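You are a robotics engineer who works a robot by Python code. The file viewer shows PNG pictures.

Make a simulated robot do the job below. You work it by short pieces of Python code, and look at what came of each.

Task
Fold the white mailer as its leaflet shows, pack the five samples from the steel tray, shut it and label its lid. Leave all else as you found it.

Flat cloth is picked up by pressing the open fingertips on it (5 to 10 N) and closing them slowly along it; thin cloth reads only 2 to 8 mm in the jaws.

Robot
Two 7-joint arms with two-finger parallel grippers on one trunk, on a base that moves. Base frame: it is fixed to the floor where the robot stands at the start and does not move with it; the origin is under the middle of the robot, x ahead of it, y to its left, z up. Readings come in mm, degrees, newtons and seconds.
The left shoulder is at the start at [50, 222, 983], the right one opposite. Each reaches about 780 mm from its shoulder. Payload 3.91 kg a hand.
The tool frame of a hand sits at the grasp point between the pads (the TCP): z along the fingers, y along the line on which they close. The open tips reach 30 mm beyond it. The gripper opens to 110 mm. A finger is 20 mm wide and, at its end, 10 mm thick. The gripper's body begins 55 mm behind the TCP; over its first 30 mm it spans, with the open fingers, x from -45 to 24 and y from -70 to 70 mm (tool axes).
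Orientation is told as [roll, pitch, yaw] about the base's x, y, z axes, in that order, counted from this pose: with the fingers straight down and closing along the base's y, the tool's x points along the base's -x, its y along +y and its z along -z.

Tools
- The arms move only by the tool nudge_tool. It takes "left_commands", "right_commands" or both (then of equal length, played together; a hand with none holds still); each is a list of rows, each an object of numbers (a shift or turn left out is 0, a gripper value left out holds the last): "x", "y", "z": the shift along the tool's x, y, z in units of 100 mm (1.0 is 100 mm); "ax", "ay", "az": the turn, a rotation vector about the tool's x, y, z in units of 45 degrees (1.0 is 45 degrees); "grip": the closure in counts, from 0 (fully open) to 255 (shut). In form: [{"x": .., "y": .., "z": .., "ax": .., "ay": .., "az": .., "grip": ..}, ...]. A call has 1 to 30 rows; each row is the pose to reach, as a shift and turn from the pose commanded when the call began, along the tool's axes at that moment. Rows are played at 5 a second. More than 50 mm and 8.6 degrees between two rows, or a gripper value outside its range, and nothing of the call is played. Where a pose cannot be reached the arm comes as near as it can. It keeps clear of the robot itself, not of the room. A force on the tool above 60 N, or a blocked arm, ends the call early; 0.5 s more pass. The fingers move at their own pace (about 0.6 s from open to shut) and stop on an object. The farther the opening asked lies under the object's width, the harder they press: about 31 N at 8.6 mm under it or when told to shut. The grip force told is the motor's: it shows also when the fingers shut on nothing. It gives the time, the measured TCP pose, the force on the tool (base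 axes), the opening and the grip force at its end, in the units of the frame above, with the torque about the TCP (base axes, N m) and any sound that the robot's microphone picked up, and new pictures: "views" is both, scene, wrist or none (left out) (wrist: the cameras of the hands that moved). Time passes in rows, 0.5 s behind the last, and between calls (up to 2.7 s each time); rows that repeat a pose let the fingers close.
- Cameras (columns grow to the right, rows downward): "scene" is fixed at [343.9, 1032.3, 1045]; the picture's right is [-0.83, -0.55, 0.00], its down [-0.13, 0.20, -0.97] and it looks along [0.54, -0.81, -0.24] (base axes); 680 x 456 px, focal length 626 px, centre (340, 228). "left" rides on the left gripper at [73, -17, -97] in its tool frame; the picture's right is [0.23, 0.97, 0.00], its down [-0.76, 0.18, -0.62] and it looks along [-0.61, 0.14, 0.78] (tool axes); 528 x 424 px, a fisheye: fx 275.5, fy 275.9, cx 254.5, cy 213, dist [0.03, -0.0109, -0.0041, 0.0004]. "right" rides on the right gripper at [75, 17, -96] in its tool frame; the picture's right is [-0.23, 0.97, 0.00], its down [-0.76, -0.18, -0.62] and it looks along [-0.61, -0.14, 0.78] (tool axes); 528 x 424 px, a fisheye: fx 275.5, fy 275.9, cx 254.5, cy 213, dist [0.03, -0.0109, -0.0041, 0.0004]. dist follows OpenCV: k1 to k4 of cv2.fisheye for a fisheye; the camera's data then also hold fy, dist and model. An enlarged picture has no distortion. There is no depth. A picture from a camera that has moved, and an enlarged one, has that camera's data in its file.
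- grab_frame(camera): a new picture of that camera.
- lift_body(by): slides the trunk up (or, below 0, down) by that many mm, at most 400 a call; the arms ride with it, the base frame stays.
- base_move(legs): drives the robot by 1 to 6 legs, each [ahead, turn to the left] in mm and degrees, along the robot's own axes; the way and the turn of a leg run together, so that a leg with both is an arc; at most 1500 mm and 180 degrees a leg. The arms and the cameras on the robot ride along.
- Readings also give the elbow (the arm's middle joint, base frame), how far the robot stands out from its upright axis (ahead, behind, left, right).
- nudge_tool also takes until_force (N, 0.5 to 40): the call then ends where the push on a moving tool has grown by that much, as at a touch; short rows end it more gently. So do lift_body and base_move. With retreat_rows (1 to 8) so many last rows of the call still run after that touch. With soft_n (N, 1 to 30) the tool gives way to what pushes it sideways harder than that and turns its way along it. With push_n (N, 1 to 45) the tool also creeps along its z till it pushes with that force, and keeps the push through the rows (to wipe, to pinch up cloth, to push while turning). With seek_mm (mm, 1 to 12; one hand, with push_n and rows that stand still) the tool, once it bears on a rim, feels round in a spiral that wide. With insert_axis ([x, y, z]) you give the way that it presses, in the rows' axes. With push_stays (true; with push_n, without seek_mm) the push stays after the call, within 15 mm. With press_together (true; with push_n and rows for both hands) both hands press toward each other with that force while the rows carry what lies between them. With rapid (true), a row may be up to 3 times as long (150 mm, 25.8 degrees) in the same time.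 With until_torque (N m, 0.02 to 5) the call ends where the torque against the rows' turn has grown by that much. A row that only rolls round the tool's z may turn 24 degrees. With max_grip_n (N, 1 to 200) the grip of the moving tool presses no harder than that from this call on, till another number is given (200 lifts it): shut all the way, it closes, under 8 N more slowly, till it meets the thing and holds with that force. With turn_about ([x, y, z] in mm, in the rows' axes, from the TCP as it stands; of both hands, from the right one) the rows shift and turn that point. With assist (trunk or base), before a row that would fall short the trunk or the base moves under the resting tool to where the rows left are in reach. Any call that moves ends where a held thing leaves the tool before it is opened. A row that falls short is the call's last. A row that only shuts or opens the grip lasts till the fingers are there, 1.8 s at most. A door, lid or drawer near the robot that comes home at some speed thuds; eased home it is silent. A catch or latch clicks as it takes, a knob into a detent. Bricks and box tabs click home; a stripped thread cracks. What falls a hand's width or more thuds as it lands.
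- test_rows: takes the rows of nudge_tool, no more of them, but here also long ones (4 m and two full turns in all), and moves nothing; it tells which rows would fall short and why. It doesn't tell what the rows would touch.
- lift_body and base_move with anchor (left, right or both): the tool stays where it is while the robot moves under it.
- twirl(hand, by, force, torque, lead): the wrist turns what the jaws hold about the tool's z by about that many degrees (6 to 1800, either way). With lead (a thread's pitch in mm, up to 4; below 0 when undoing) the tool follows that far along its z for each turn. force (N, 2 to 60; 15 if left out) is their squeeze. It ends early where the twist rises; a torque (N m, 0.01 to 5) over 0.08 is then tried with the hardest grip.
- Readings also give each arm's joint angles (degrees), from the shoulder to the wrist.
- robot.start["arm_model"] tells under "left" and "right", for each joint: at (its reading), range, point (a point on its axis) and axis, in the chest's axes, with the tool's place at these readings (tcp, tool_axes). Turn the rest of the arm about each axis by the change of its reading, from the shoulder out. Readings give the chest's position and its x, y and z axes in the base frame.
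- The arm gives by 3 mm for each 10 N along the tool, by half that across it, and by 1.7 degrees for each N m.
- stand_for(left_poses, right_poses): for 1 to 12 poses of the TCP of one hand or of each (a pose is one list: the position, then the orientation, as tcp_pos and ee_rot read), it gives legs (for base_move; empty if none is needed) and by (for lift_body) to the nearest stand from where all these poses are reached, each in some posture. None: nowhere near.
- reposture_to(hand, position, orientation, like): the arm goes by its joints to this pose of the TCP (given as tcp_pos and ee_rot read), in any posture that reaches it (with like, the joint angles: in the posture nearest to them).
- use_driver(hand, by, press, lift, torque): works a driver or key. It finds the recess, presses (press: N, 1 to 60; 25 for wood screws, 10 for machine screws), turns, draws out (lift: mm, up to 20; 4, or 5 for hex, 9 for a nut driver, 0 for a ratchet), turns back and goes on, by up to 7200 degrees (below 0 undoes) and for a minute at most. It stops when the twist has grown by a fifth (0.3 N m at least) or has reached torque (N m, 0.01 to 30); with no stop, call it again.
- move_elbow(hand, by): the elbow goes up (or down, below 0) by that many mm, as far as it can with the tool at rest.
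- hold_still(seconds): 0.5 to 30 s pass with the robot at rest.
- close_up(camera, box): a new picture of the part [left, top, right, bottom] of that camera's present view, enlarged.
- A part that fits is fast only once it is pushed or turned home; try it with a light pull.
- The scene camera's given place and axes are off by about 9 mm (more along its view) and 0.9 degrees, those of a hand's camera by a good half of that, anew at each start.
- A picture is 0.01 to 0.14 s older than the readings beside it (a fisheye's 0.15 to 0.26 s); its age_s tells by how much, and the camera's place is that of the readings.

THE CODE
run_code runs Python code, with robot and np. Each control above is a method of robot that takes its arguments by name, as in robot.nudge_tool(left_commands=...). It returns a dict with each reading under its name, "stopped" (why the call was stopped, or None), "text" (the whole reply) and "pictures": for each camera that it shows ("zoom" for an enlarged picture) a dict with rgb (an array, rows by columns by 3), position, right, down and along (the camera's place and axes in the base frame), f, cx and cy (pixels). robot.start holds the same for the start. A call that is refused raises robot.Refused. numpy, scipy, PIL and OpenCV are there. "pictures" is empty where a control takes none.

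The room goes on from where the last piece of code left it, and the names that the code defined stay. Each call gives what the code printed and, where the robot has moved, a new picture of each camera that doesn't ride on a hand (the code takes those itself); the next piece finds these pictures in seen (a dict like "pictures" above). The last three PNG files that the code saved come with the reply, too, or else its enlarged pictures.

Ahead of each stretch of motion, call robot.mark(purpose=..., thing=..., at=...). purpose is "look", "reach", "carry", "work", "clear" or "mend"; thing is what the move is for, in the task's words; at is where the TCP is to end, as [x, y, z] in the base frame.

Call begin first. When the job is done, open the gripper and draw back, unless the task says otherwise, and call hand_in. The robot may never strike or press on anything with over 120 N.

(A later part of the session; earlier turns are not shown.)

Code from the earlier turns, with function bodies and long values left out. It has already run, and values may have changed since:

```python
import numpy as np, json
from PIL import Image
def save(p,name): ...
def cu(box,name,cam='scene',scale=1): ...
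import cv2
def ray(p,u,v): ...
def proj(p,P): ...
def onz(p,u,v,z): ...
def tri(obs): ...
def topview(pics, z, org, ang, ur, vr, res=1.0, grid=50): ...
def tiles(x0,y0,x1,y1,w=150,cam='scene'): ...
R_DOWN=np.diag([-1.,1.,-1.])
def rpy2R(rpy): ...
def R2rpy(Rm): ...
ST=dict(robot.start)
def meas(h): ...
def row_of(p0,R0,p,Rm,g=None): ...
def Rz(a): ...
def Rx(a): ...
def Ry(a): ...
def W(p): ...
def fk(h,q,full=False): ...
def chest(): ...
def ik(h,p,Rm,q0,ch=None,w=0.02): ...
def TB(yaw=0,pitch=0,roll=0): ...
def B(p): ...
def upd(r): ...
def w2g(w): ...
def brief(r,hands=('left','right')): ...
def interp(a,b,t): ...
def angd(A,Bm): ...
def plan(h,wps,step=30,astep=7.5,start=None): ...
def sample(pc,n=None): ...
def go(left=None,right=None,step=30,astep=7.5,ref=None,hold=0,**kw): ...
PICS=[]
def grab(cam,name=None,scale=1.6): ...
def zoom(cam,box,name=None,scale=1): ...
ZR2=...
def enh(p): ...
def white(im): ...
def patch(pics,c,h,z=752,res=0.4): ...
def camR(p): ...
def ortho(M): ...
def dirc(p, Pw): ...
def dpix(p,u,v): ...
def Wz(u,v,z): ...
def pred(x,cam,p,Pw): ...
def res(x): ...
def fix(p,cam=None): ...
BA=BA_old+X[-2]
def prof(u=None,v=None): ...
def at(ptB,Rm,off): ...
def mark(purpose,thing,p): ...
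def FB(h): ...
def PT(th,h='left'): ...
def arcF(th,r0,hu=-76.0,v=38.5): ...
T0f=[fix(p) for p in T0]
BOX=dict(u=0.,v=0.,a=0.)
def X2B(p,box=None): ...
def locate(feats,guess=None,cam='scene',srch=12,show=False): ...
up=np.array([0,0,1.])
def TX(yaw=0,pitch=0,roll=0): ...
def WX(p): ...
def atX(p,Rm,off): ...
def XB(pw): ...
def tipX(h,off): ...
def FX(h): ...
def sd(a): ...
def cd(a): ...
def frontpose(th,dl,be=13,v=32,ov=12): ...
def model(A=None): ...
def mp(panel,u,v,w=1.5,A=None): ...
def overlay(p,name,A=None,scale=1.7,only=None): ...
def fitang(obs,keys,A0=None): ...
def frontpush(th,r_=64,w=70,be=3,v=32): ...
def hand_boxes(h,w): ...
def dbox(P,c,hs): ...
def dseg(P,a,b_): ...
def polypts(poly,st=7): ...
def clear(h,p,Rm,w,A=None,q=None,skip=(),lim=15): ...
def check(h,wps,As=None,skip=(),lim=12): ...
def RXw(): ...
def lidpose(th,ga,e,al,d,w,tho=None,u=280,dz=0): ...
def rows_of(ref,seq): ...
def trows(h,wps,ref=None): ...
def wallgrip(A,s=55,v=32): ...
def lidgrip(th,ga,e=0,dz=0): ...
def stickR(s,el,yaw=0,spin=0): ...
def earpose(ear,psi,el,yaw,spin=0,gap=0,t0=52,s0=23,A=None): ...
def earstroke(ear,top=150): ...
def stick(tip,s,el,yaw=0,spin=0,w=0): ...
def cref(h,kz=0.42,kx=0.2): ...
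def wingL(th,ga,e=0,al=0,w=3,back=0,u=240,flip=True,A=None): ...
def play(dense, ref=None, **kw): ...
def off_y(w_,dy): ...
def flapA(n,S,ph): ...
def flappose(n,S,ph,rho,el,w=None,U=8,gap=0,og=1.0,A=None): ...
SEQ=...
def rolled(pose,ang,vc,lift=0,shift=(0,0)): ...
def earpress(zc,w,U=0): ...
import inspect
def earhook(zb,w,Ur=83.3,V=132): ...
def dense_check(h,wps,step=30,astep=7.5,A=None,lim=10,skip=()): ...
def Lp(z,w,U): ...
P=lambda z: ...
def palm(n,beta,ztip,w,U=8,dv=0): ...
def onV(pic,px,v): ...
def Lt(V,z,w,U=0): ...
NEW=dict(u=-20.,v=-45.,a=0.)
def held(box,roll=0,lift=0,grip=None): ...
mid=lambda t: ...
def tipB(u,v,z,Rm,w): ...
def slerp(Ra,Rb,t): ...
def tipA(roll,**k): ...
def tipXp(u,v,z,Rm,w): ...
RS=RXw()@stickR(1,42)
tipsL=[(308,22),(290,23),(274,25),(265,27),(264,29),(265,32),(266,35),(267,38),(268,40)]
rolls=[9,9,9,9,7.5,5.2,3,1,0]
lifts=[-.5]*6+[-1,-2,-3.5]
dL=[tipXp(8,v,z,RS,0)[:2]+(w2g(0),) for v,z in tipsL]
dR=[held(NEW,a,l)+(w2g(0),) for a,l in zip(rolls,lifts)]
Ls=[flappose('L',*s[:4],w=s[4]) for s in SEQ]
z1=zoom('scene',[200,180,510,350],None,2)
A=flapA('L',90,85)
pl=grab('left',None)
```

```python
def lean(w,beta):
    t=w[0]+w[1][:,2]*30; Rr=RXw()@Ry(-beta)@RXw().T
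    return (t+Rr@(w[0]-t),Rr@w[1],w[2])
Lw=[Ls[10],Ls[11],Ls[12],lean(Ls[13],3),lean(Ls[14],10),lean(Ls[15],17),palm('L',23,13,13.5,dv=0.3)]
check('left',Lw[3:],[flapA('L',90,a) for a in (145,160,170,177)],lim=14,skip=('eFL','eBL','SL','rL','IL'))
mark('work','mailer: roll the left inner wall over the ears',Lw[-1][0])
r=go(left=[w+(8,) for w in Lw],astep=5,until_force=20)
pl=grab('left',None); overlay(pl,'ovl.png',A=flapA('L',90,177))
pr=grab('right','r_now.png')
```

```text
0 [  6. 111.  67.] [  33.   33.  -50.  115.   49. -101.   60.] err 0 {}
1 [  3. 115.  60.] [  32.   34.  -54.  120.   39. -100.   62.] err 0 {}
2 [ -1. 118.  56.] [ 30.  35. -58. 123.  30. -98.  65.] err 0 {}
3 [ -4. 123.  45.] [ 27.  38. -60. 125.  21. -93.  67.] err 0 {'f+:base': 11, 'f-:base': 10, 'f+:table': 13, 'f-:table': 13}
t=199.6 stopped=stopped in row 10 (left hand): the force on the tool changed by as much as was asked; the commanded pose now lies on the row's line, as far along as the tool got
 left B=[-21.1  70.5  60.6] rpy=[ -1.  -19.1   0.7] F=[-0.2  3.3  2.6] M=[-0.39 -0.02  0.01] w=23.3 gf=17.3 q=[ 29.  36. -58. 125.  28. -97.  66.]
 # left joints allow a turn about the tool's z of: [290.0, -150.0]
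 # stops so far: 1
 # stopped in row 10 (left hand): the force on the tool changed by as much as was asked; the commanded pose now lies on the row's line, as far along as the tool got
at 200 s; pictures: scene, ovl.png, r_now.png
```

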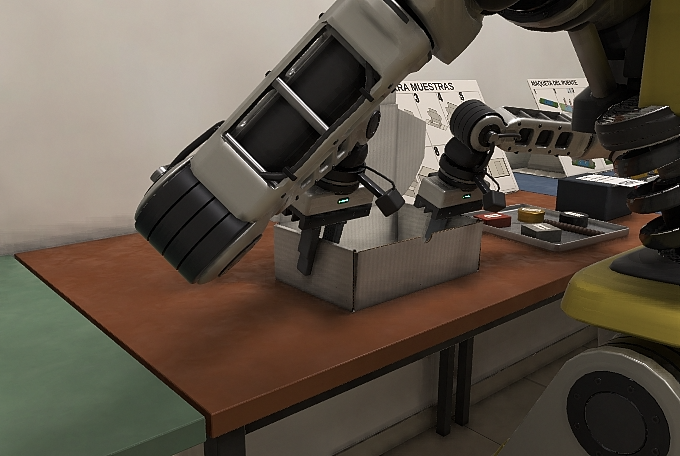

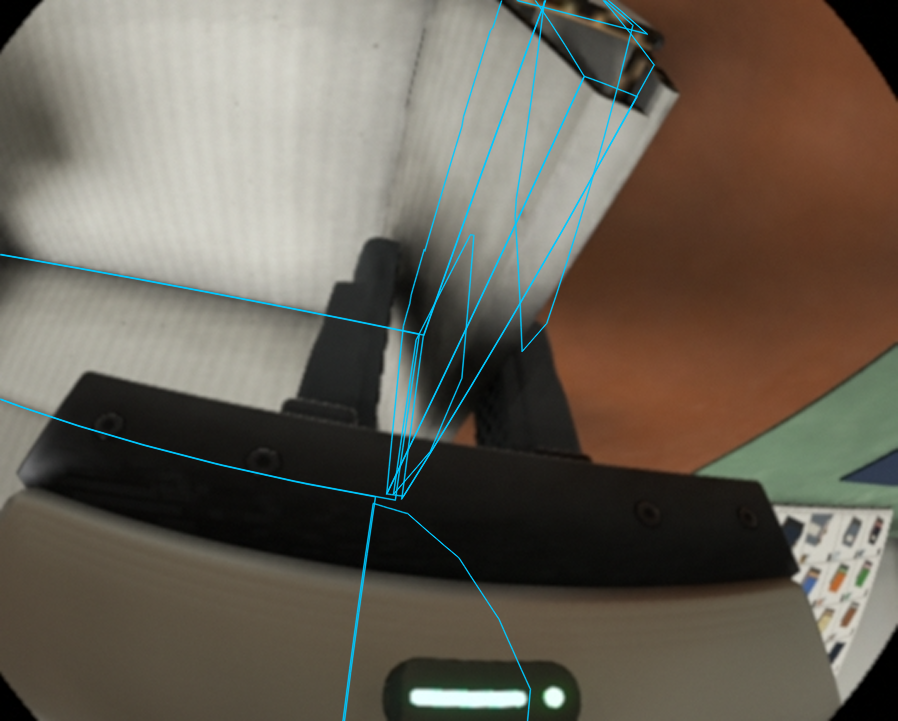

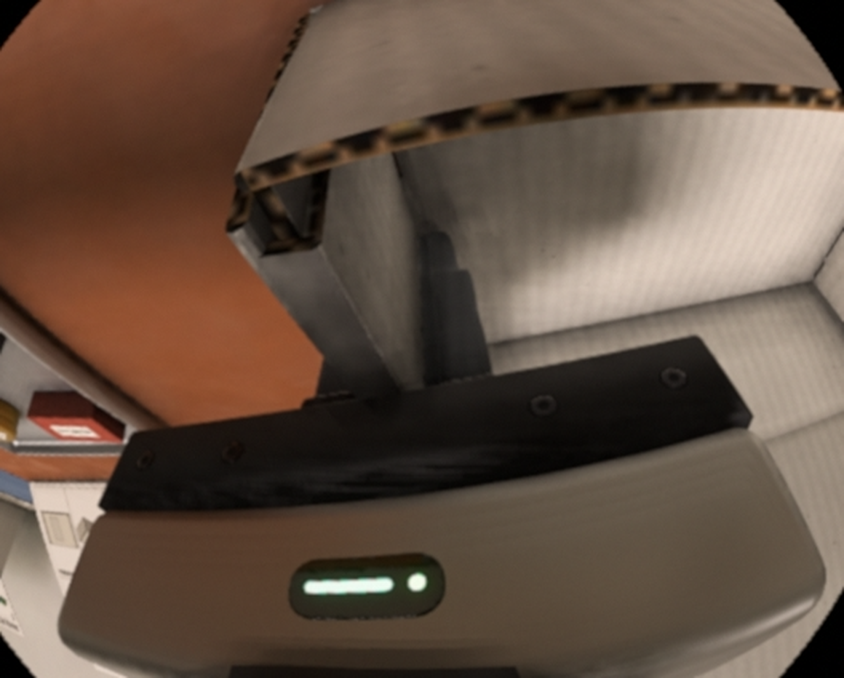

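```python
za=zoom('left',[210,0,420,130],'za.png',2)
zb=zoom('right',[430,60,528,200],'zb.png',1.5)
z1=zoom('scene',[265,190,415,320],'z1.png',2)
print(tipX('left',[0,0,30]),ST['right_contact_force'])
```

```text
[ 10.1 116.3  32.3] [-0.3, -0.4, 1.4]
at 200 s; pictures: za.png, zb.png, z1.png
```

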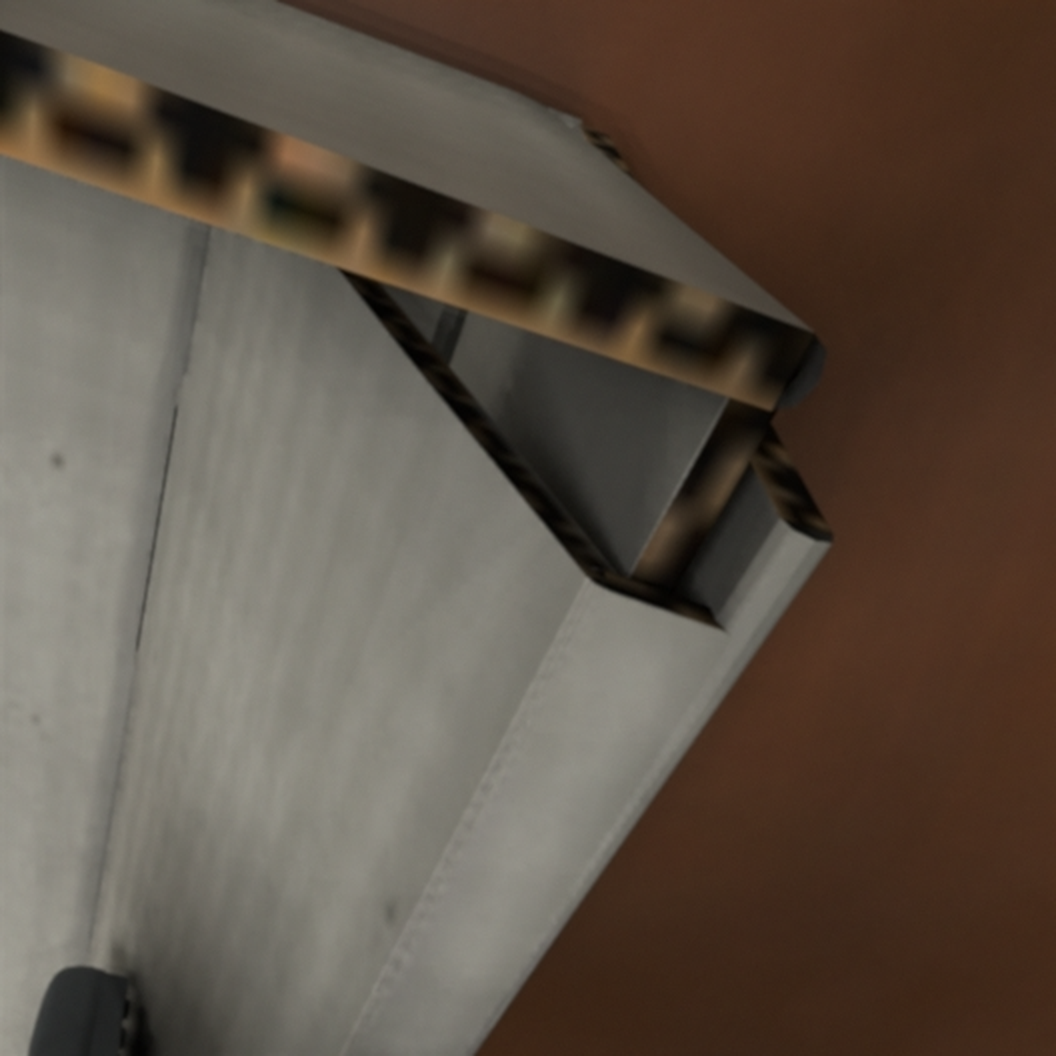

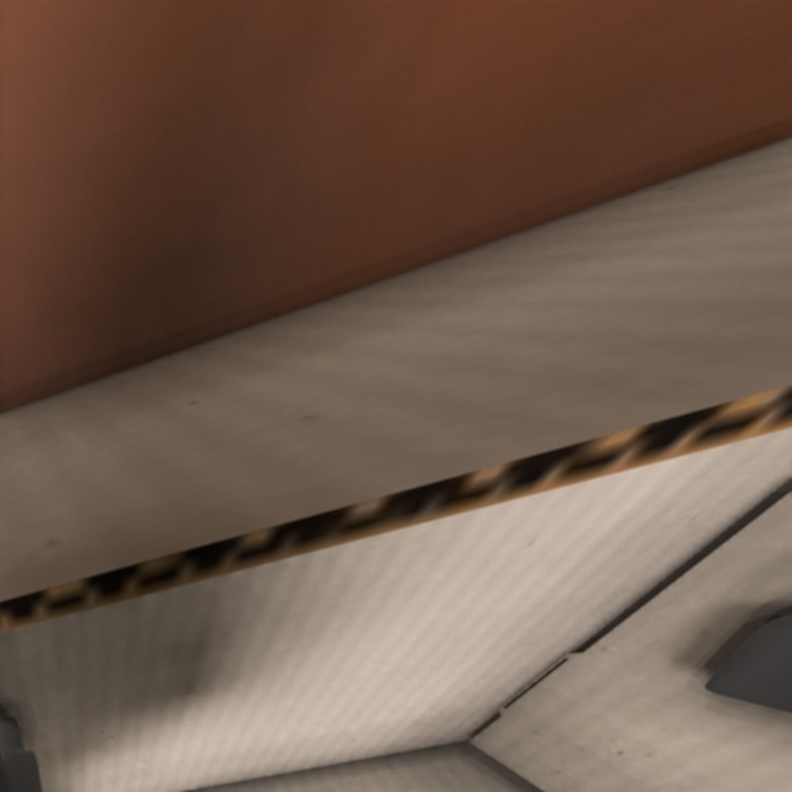

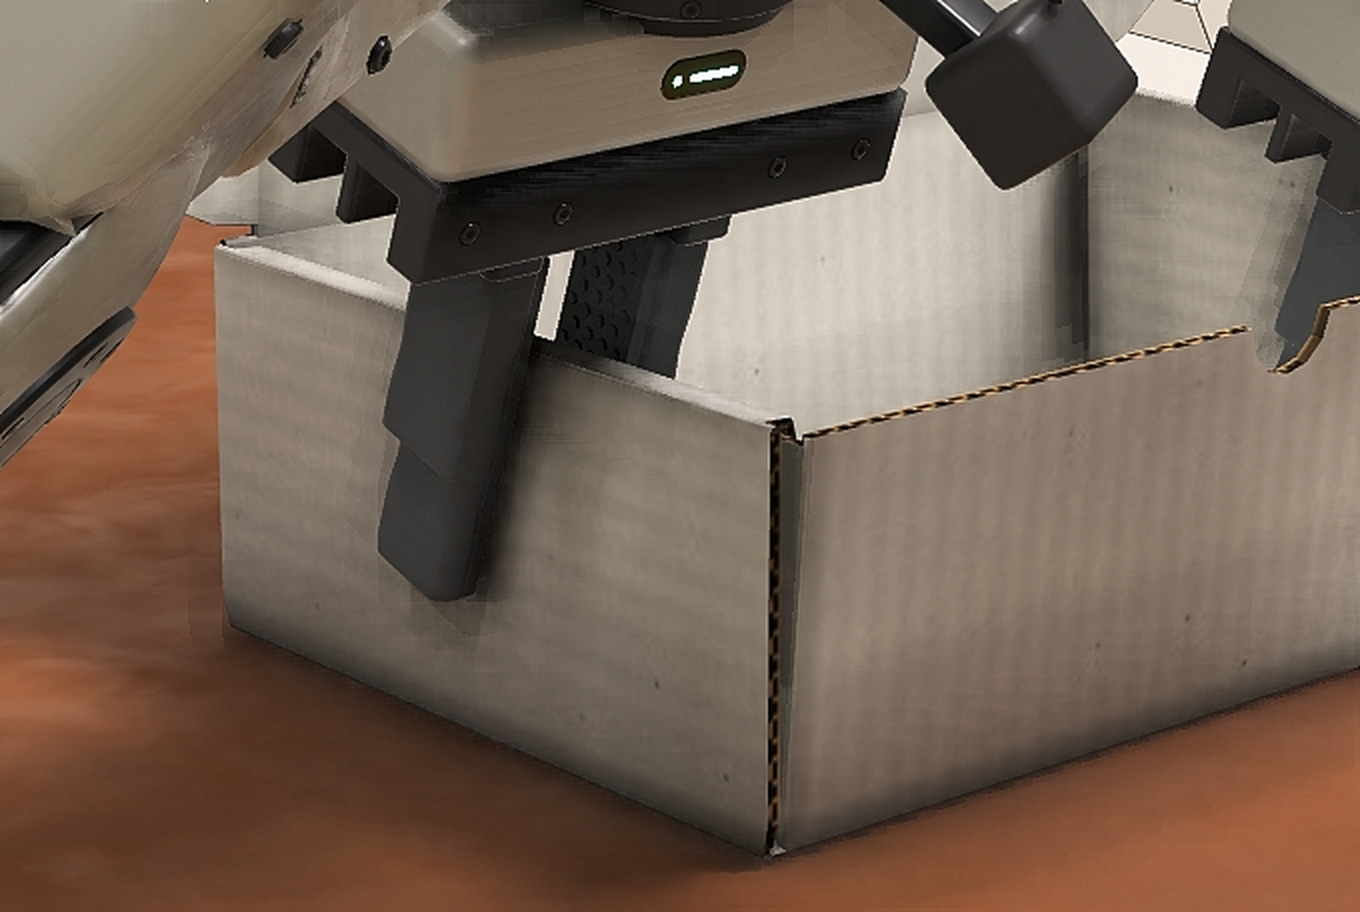

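```python
t0=tipX('left',[0,0,30])
def palmT(beta,U,V,z,w):
    Rm=RXw()@Ry(-beta)@R_DOWN
    return (atX([U,V,z],Rm,[0,0,30]),Rm,w)
Lw=[palmT(19,10,118,33.5,18.5)+(2.5,),palmT(19,10,120.3,34.5,13.5)+(2.5,),palmT(19.5,10,122.3,34.5,0)+(2,)]
mark('work','mailer: press the left inner wall out against the ears',Lw[-1][0])
pR,RR=meas('right')
r=go(left=Lw,right=[(pR-up*3.5,RR,0)],hold=1,max_grip_n=200)
za=zoom('left',[210,0,420,130],'za.png',1.5)
zb=zoom('right',[430,60,528,200],'zb.png',1.5)
```

```text
t=201.1 stopped=None
 left B=[-22.4  76.3  62.9] rpy=[ -0.2 -19.5   0.3] F=[-1.7  1.1  4.8] M=[-0.82 -0.04 -0.08] w=13.3 gf=29.8 q=[ 29.  37. -58. 126.  28. -98.  66.]
 right B=[ -23.8 -167.6   36. ] rpy=[ -0.3 -19.5   0.2] F=[ 0.7 -1.7  9.1] M=[ 0.06  0.38 -0.04] w=8.7 gf=30.7 q=[  38.   37.  -72.  121. -152.   91. -107.]
 # left joints allow a turn about the tool's z of: [290.0, -150.0]
 # right joints allow a turn about the tool's z of: [290.0, -120.0]
 # stops so far: 1
at 201 s; pictures: scene, za.png, zb.png
```

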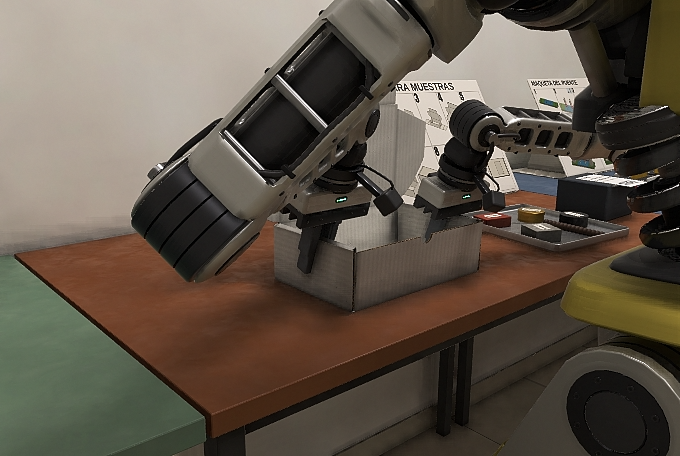

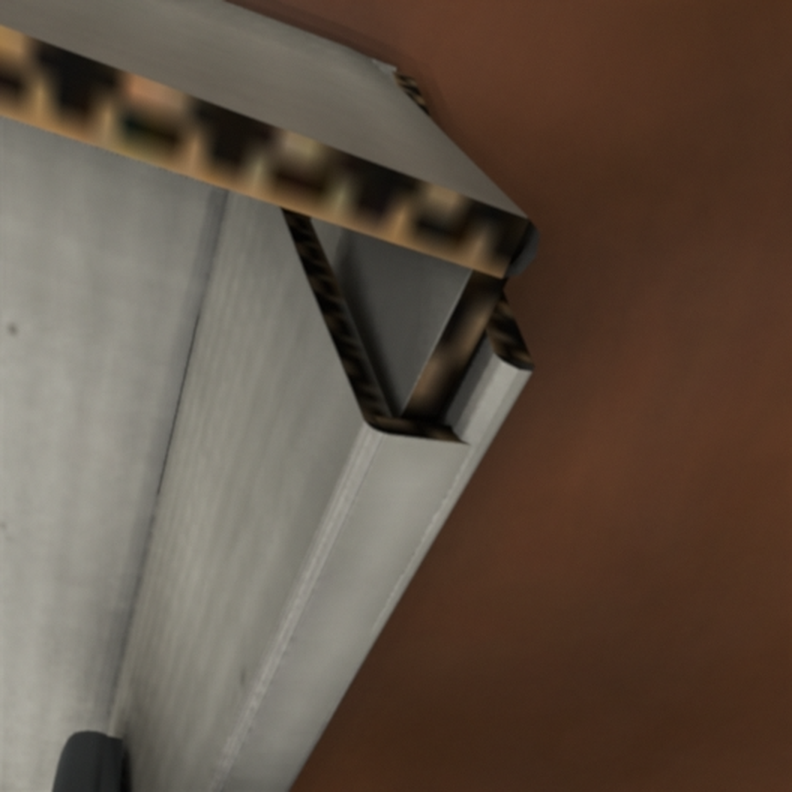

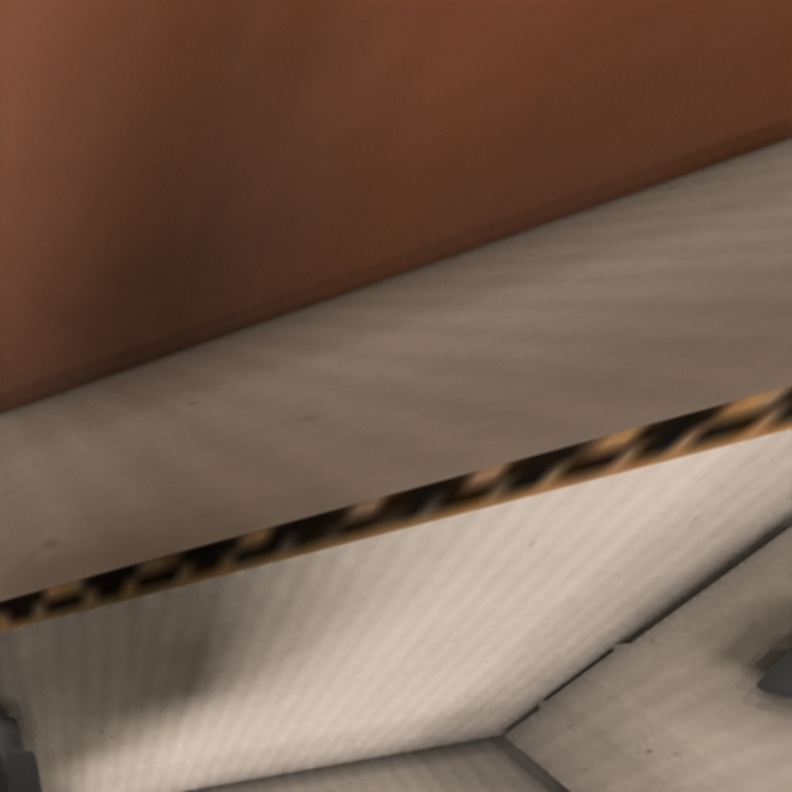

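```python
zb=zoom('right',[470,120,528,200],'zb.png',1.5)
pl=grab('left',None); overlay(pl,'ovl.png',A=flapA('L',90,180))
```

```text
at 201 s; pictures: zb.png, ovl.png
```

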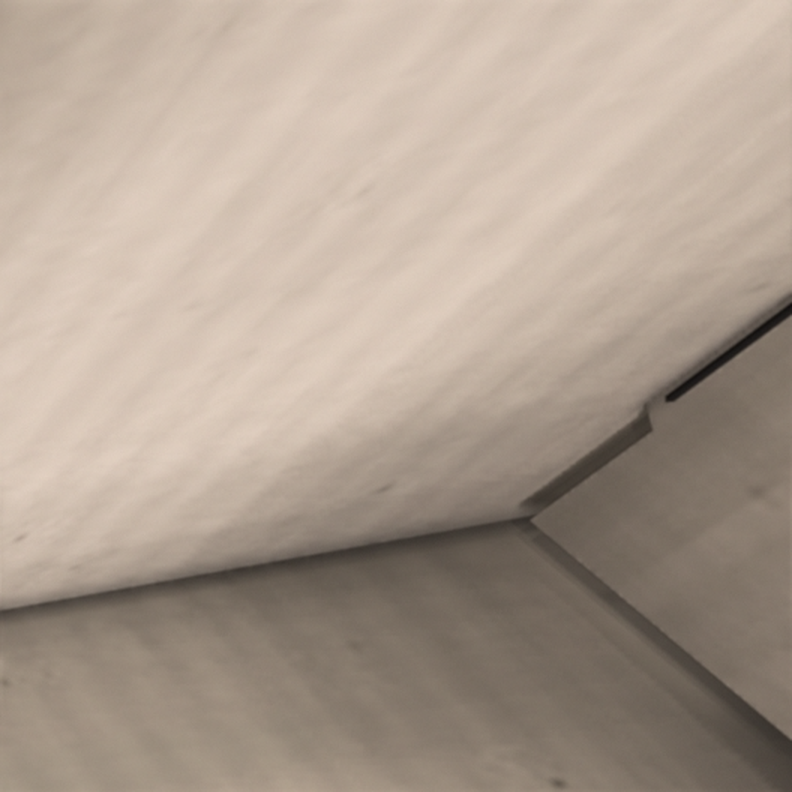

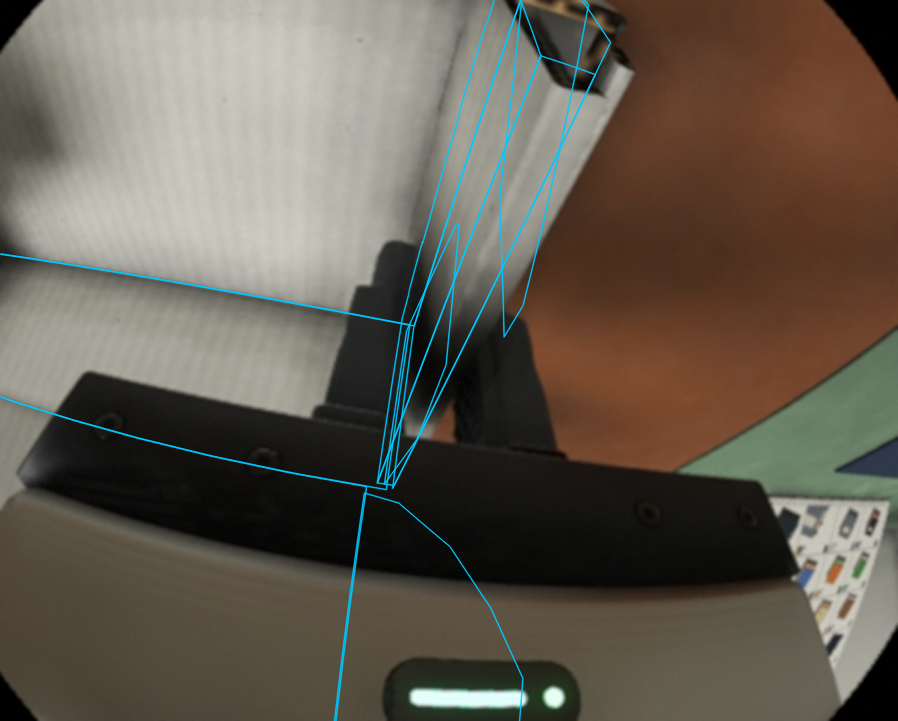

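```python
def palmZ(beta,V,ztip,w,U=9): return palmT(beta,U,V,ztip+10*np.sin(np.radians(beta)),w)
Lw=[palmT(19.5,10,121,34.5,22)+(3,),palmZ(22,120,20,22)+(8,),palmZ(23,120,12.8,22)+(5,),palmZ(23,121,12.8,17)+(1,),palmZ(23,122.3,12.8,0)+(1.3,)]
mark('work','mailer: press the left inner wall out against the ears',Lw[-1][0])
r=go(left=Lw,hold=2)
za=zoom('left',[210,0,420,160],'za.png',1.5)
zb=zoom('right',[470,120,528,200],'zb.png',1.5)
```

```text
t=203.7 stopped=None
 left B=[-23.8  78.8  45. ] rpy=[  0.5 -23.2   0.1] F=[-0.3  4.2  6.9] M=[-0.45  0.04 -0.25] w=8.9 gf=31.3 q=[ 27.  38. -60. 125.  21. -93.  67.]
 # left joints allow a turn about the tool's z of: [300.0, -150.0]
 # stops so far: 1
at 204 s; pictures: scene, za.png, zb.png
```

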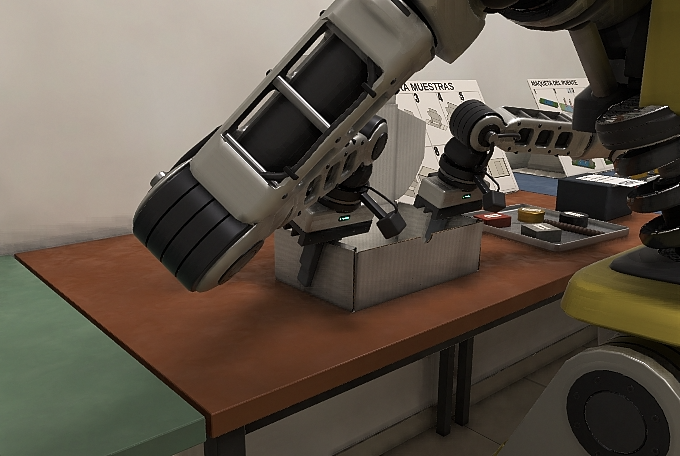

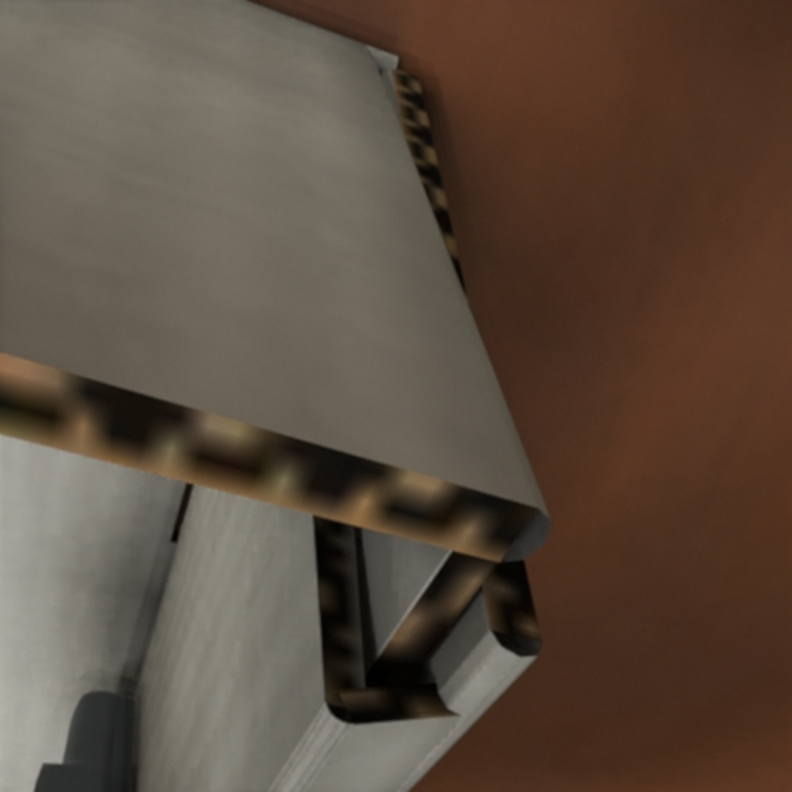

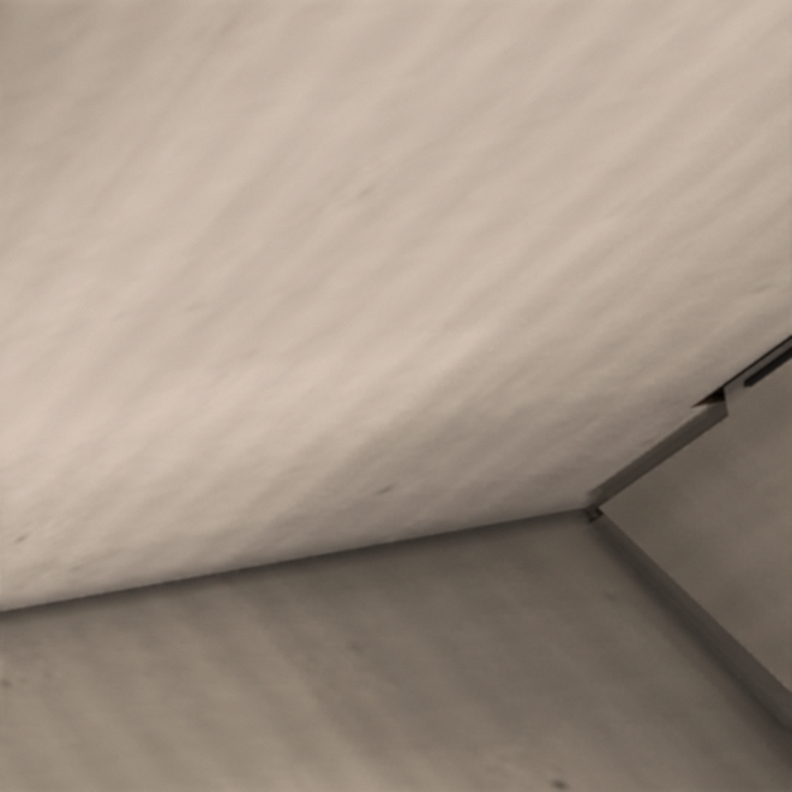

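```python
p0,R0=meas('left'); pc=cref('left')
mark('work','mailer: press the top of the left wall down till its tabs click',p0-up*7)
pt=p0-RXw()[:,1]*0.8
r=go(left=[(pt-up*2,R0,0,1),(pt-up*23.5,R0,0,3)],ref={'left':pc},hold=3,max_grip_n=9)
print(XB(meas('left')[0]+meas('left')[1]@[24,0,-55]),tipX('left',[10,0,30]))
zb=zoom('right',[470,120,528,200],'zb.png',1.5)
```

```text
t=206.2 stopped=None
 left B=[-24.2  76.7  36.8] rpy=[  0.7 -22.7   0.1] F=[-3.9  9.1 35.2] M=[-0.32  0.9  -0.22] w=9.6 gf=9.6 q=[ 26.  37. -60. 124.  20. -92.  66.]
 # left joints allow a turn about the tool's z of: [300.0, -150.0]
 # heard: click, click
 # stops so far: 1
[-46.2 122.6  78.3] [ -0.4 123.3   5.3]
at 206 s; pictures: scene, zb.png
```

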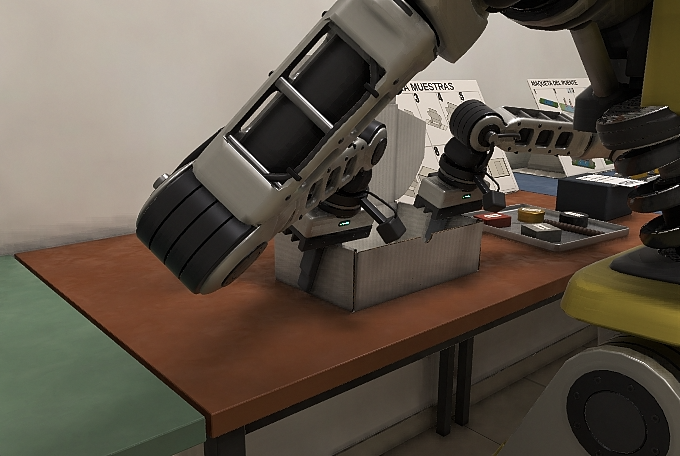

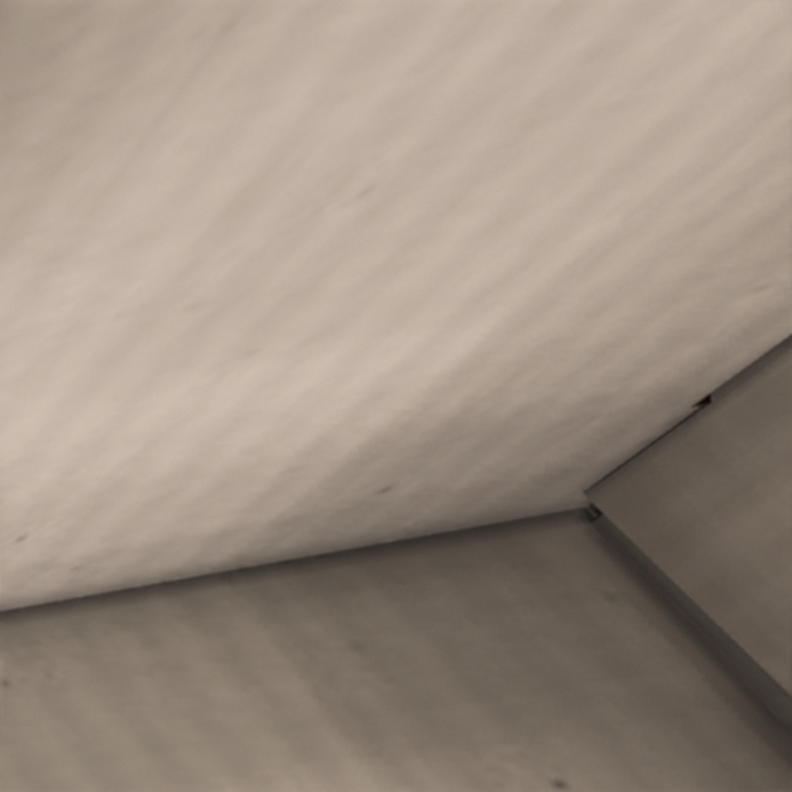

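```python
zt=zoom('scene',[470,195,630,260],'zt.png',2)
print(type(ZR2), ZR2.keys() if isinstance(ZR2,dict) else len(ZR2)); print(type(T0f),len(T0f))
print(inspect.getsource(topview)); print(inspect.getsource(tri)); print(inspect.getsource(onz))
for i,p in enumerate(PICS): print(i,p.get('cam','scene'),B(p['position']).round(),(Rz(BA).T@np.array(p['along'])).round(2),p['rgb'].shape) if p.get('cam','scene')=='right' else None
```

```text
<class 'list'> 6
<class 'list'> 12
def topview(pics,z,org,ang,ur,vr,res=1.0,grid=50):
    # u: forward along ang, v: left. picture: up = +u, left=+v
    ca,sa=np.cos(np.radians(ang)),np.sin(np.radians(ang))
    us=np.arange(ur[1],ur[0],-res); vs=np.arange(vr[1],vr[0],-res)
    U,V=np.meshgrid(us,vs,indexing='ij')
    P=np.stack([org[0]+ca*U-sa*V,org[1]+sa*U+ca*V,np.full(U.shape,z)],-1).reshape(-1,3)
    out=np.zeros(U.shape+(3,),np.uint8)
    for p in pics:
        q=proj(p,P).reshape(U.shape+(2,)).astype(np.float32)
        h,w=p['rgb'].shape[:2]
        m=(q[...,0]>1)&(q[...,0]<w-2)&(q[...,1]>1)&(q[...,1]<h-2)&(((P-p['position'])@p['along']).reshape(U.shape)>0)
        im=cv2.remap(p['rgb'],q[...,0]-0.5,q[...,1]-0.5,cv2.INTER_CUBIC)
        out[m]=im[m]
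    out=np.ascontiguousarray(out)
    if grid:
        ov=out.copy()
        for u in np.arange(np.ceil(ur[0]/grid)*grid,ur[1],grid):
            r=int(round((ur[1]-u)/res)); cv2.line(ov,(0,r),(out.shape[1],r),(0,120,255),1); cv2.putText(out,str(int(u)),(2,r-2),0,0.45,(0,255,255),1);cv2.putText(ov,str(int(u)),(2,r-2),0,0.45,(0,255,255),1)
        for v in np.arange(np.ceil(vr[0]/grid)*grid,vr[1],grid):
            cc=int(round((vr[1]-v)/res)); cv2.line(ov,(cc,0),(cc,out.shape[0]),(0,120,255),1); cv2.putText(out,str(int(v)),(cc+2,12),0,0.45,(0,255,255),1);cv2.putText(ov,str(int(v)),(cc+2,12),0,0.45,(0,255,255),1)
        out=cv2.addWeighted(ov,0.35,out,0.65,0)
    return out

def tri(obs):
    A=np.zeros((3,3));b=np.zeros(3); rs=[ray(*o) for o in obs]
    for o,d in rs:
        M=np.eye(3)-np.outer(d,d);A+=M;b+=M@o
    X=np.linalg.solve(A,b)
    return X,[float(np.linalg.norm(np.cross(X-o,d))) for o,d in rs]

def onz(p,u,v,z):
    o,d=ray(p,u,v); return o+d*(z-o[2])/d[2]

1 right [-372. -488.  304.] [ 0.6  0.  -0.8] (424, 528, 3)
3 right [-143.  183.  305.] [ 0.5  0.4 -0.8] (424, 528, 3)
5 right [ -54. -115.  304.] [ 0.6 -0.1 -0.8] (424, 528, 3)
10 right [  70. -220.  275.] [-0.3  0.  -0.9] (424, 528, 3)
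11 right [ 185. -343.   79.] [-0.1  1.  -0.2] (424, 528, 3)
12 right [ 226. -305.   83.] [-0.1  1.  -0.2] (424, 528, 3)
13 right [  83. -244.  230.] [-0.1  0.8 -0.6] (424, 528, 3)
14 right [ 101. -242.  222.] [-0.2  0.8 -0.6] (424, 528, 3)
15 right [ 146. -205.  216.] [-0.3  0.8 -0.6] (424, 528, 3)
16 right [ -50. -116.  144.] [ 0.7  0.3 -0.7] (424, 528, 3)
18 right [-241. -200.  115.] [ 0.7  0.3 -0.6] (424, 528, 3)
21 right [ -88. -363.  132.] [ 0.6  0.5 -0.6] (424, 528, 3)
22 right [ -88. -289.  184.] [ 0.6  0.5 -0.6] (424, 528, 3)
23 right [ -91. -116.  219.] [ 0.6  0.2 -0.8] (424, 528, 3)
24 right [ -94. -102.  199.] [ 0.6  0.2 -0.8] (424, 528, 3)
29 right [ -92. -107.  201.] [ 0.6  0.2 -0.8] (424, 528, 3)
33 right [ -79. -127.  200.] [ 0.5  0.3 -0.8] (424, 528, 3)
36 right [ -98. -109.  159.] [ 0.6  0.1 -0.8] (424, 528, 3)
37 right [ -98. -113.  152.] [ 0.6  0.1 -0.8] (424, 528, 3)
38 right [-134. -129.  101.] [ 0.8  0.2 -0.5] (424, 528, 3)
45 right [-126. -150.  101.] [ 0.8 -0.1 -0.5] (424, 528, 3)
at 206 s; pictures: zt.png
```

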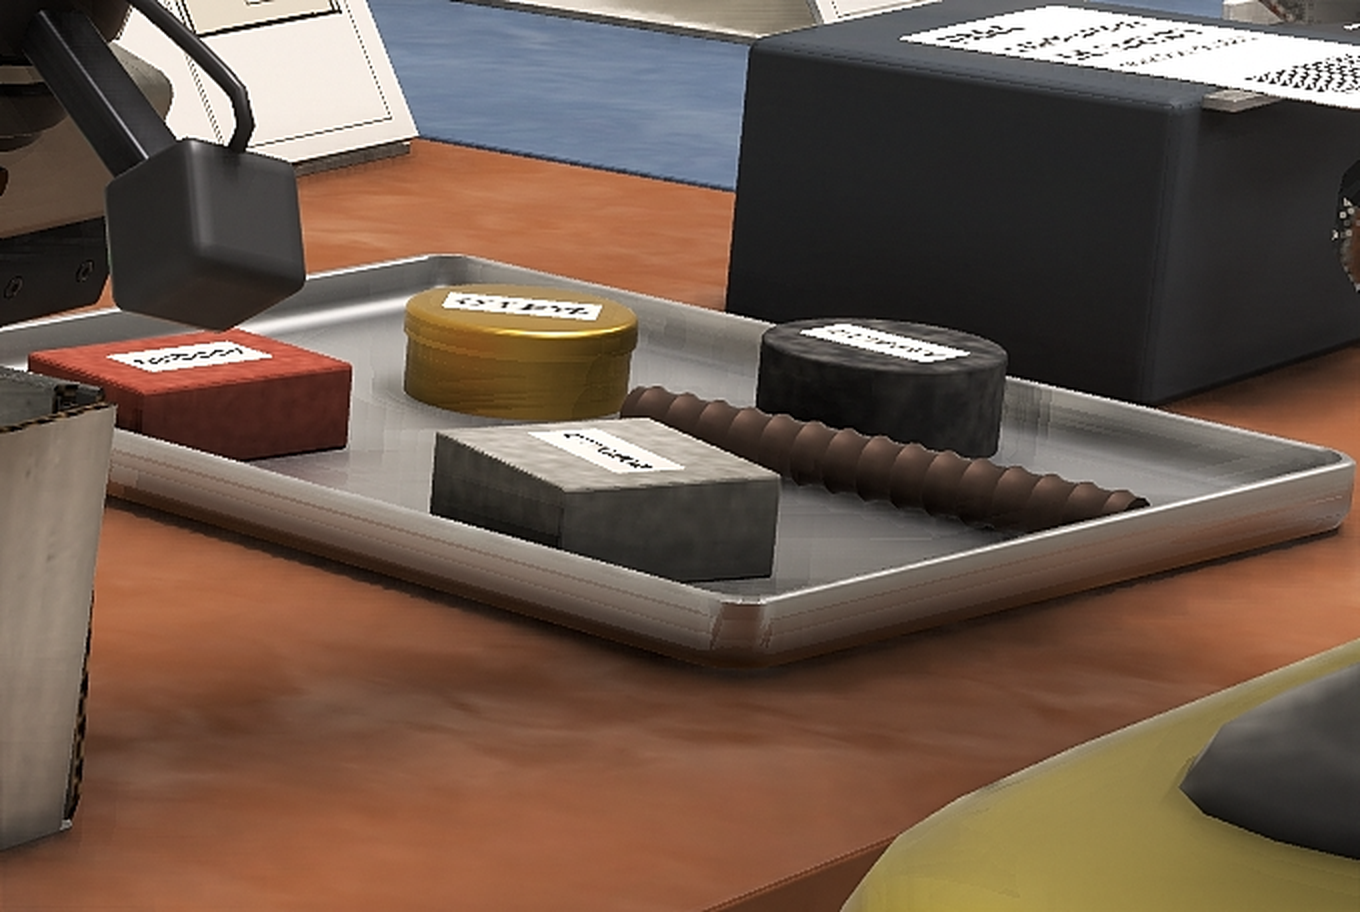

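```python
for i,p in enumerate(ZR2): print(i,p.get('cam'),B(p['position']).round(),(Rz(BA).T@np.array(p['along'])).round(2),p['rgb'].shape,p['f'])
ims=[cv2.resize(p['rgb'],(520,520)) for p in ZR2]
Image.fromarray(np.vstack([np.hstack(ims[:3]),np.hstack(ims[3:6])])).save('zr2.png')
Image.fromarray(cv2.resize(PICS[1]['rgb'],None,fx=2,fy=2,interpolation=cv2.INTER_CUBIC)).save('p1.png')
zl=zoom('scene',[400,75,530,200],'lf.png',2)
```

```text
0 right [ -54. -115.  304.] [ 0.6 -0.1 -0.8] (528, 528, 3) 562.9
1 right [ -54. -115.  304.] [ 0.6 -0.1 -0.8] (528, 528, 3) 640.9
2 right [ -54. -115.  304.] [ 0.6 -0.1 -0.8] (528, 528, 3) 279.7
3 right [ -54. -115.  304.] [ 0.6 -0.1 -0.8] (528, 528, 3) 823.7
4 right [ -54. -115.  304.] [ 0.6 -0.1 -0.8] (528, 528, 3) 429.5
5 right [ -54. -115.  304.] [ 0.6 -0.1 -0.8] (528, 528, 3) 236.7
at 206 s; pictures: zr2.png, p1.png, lf.png
```

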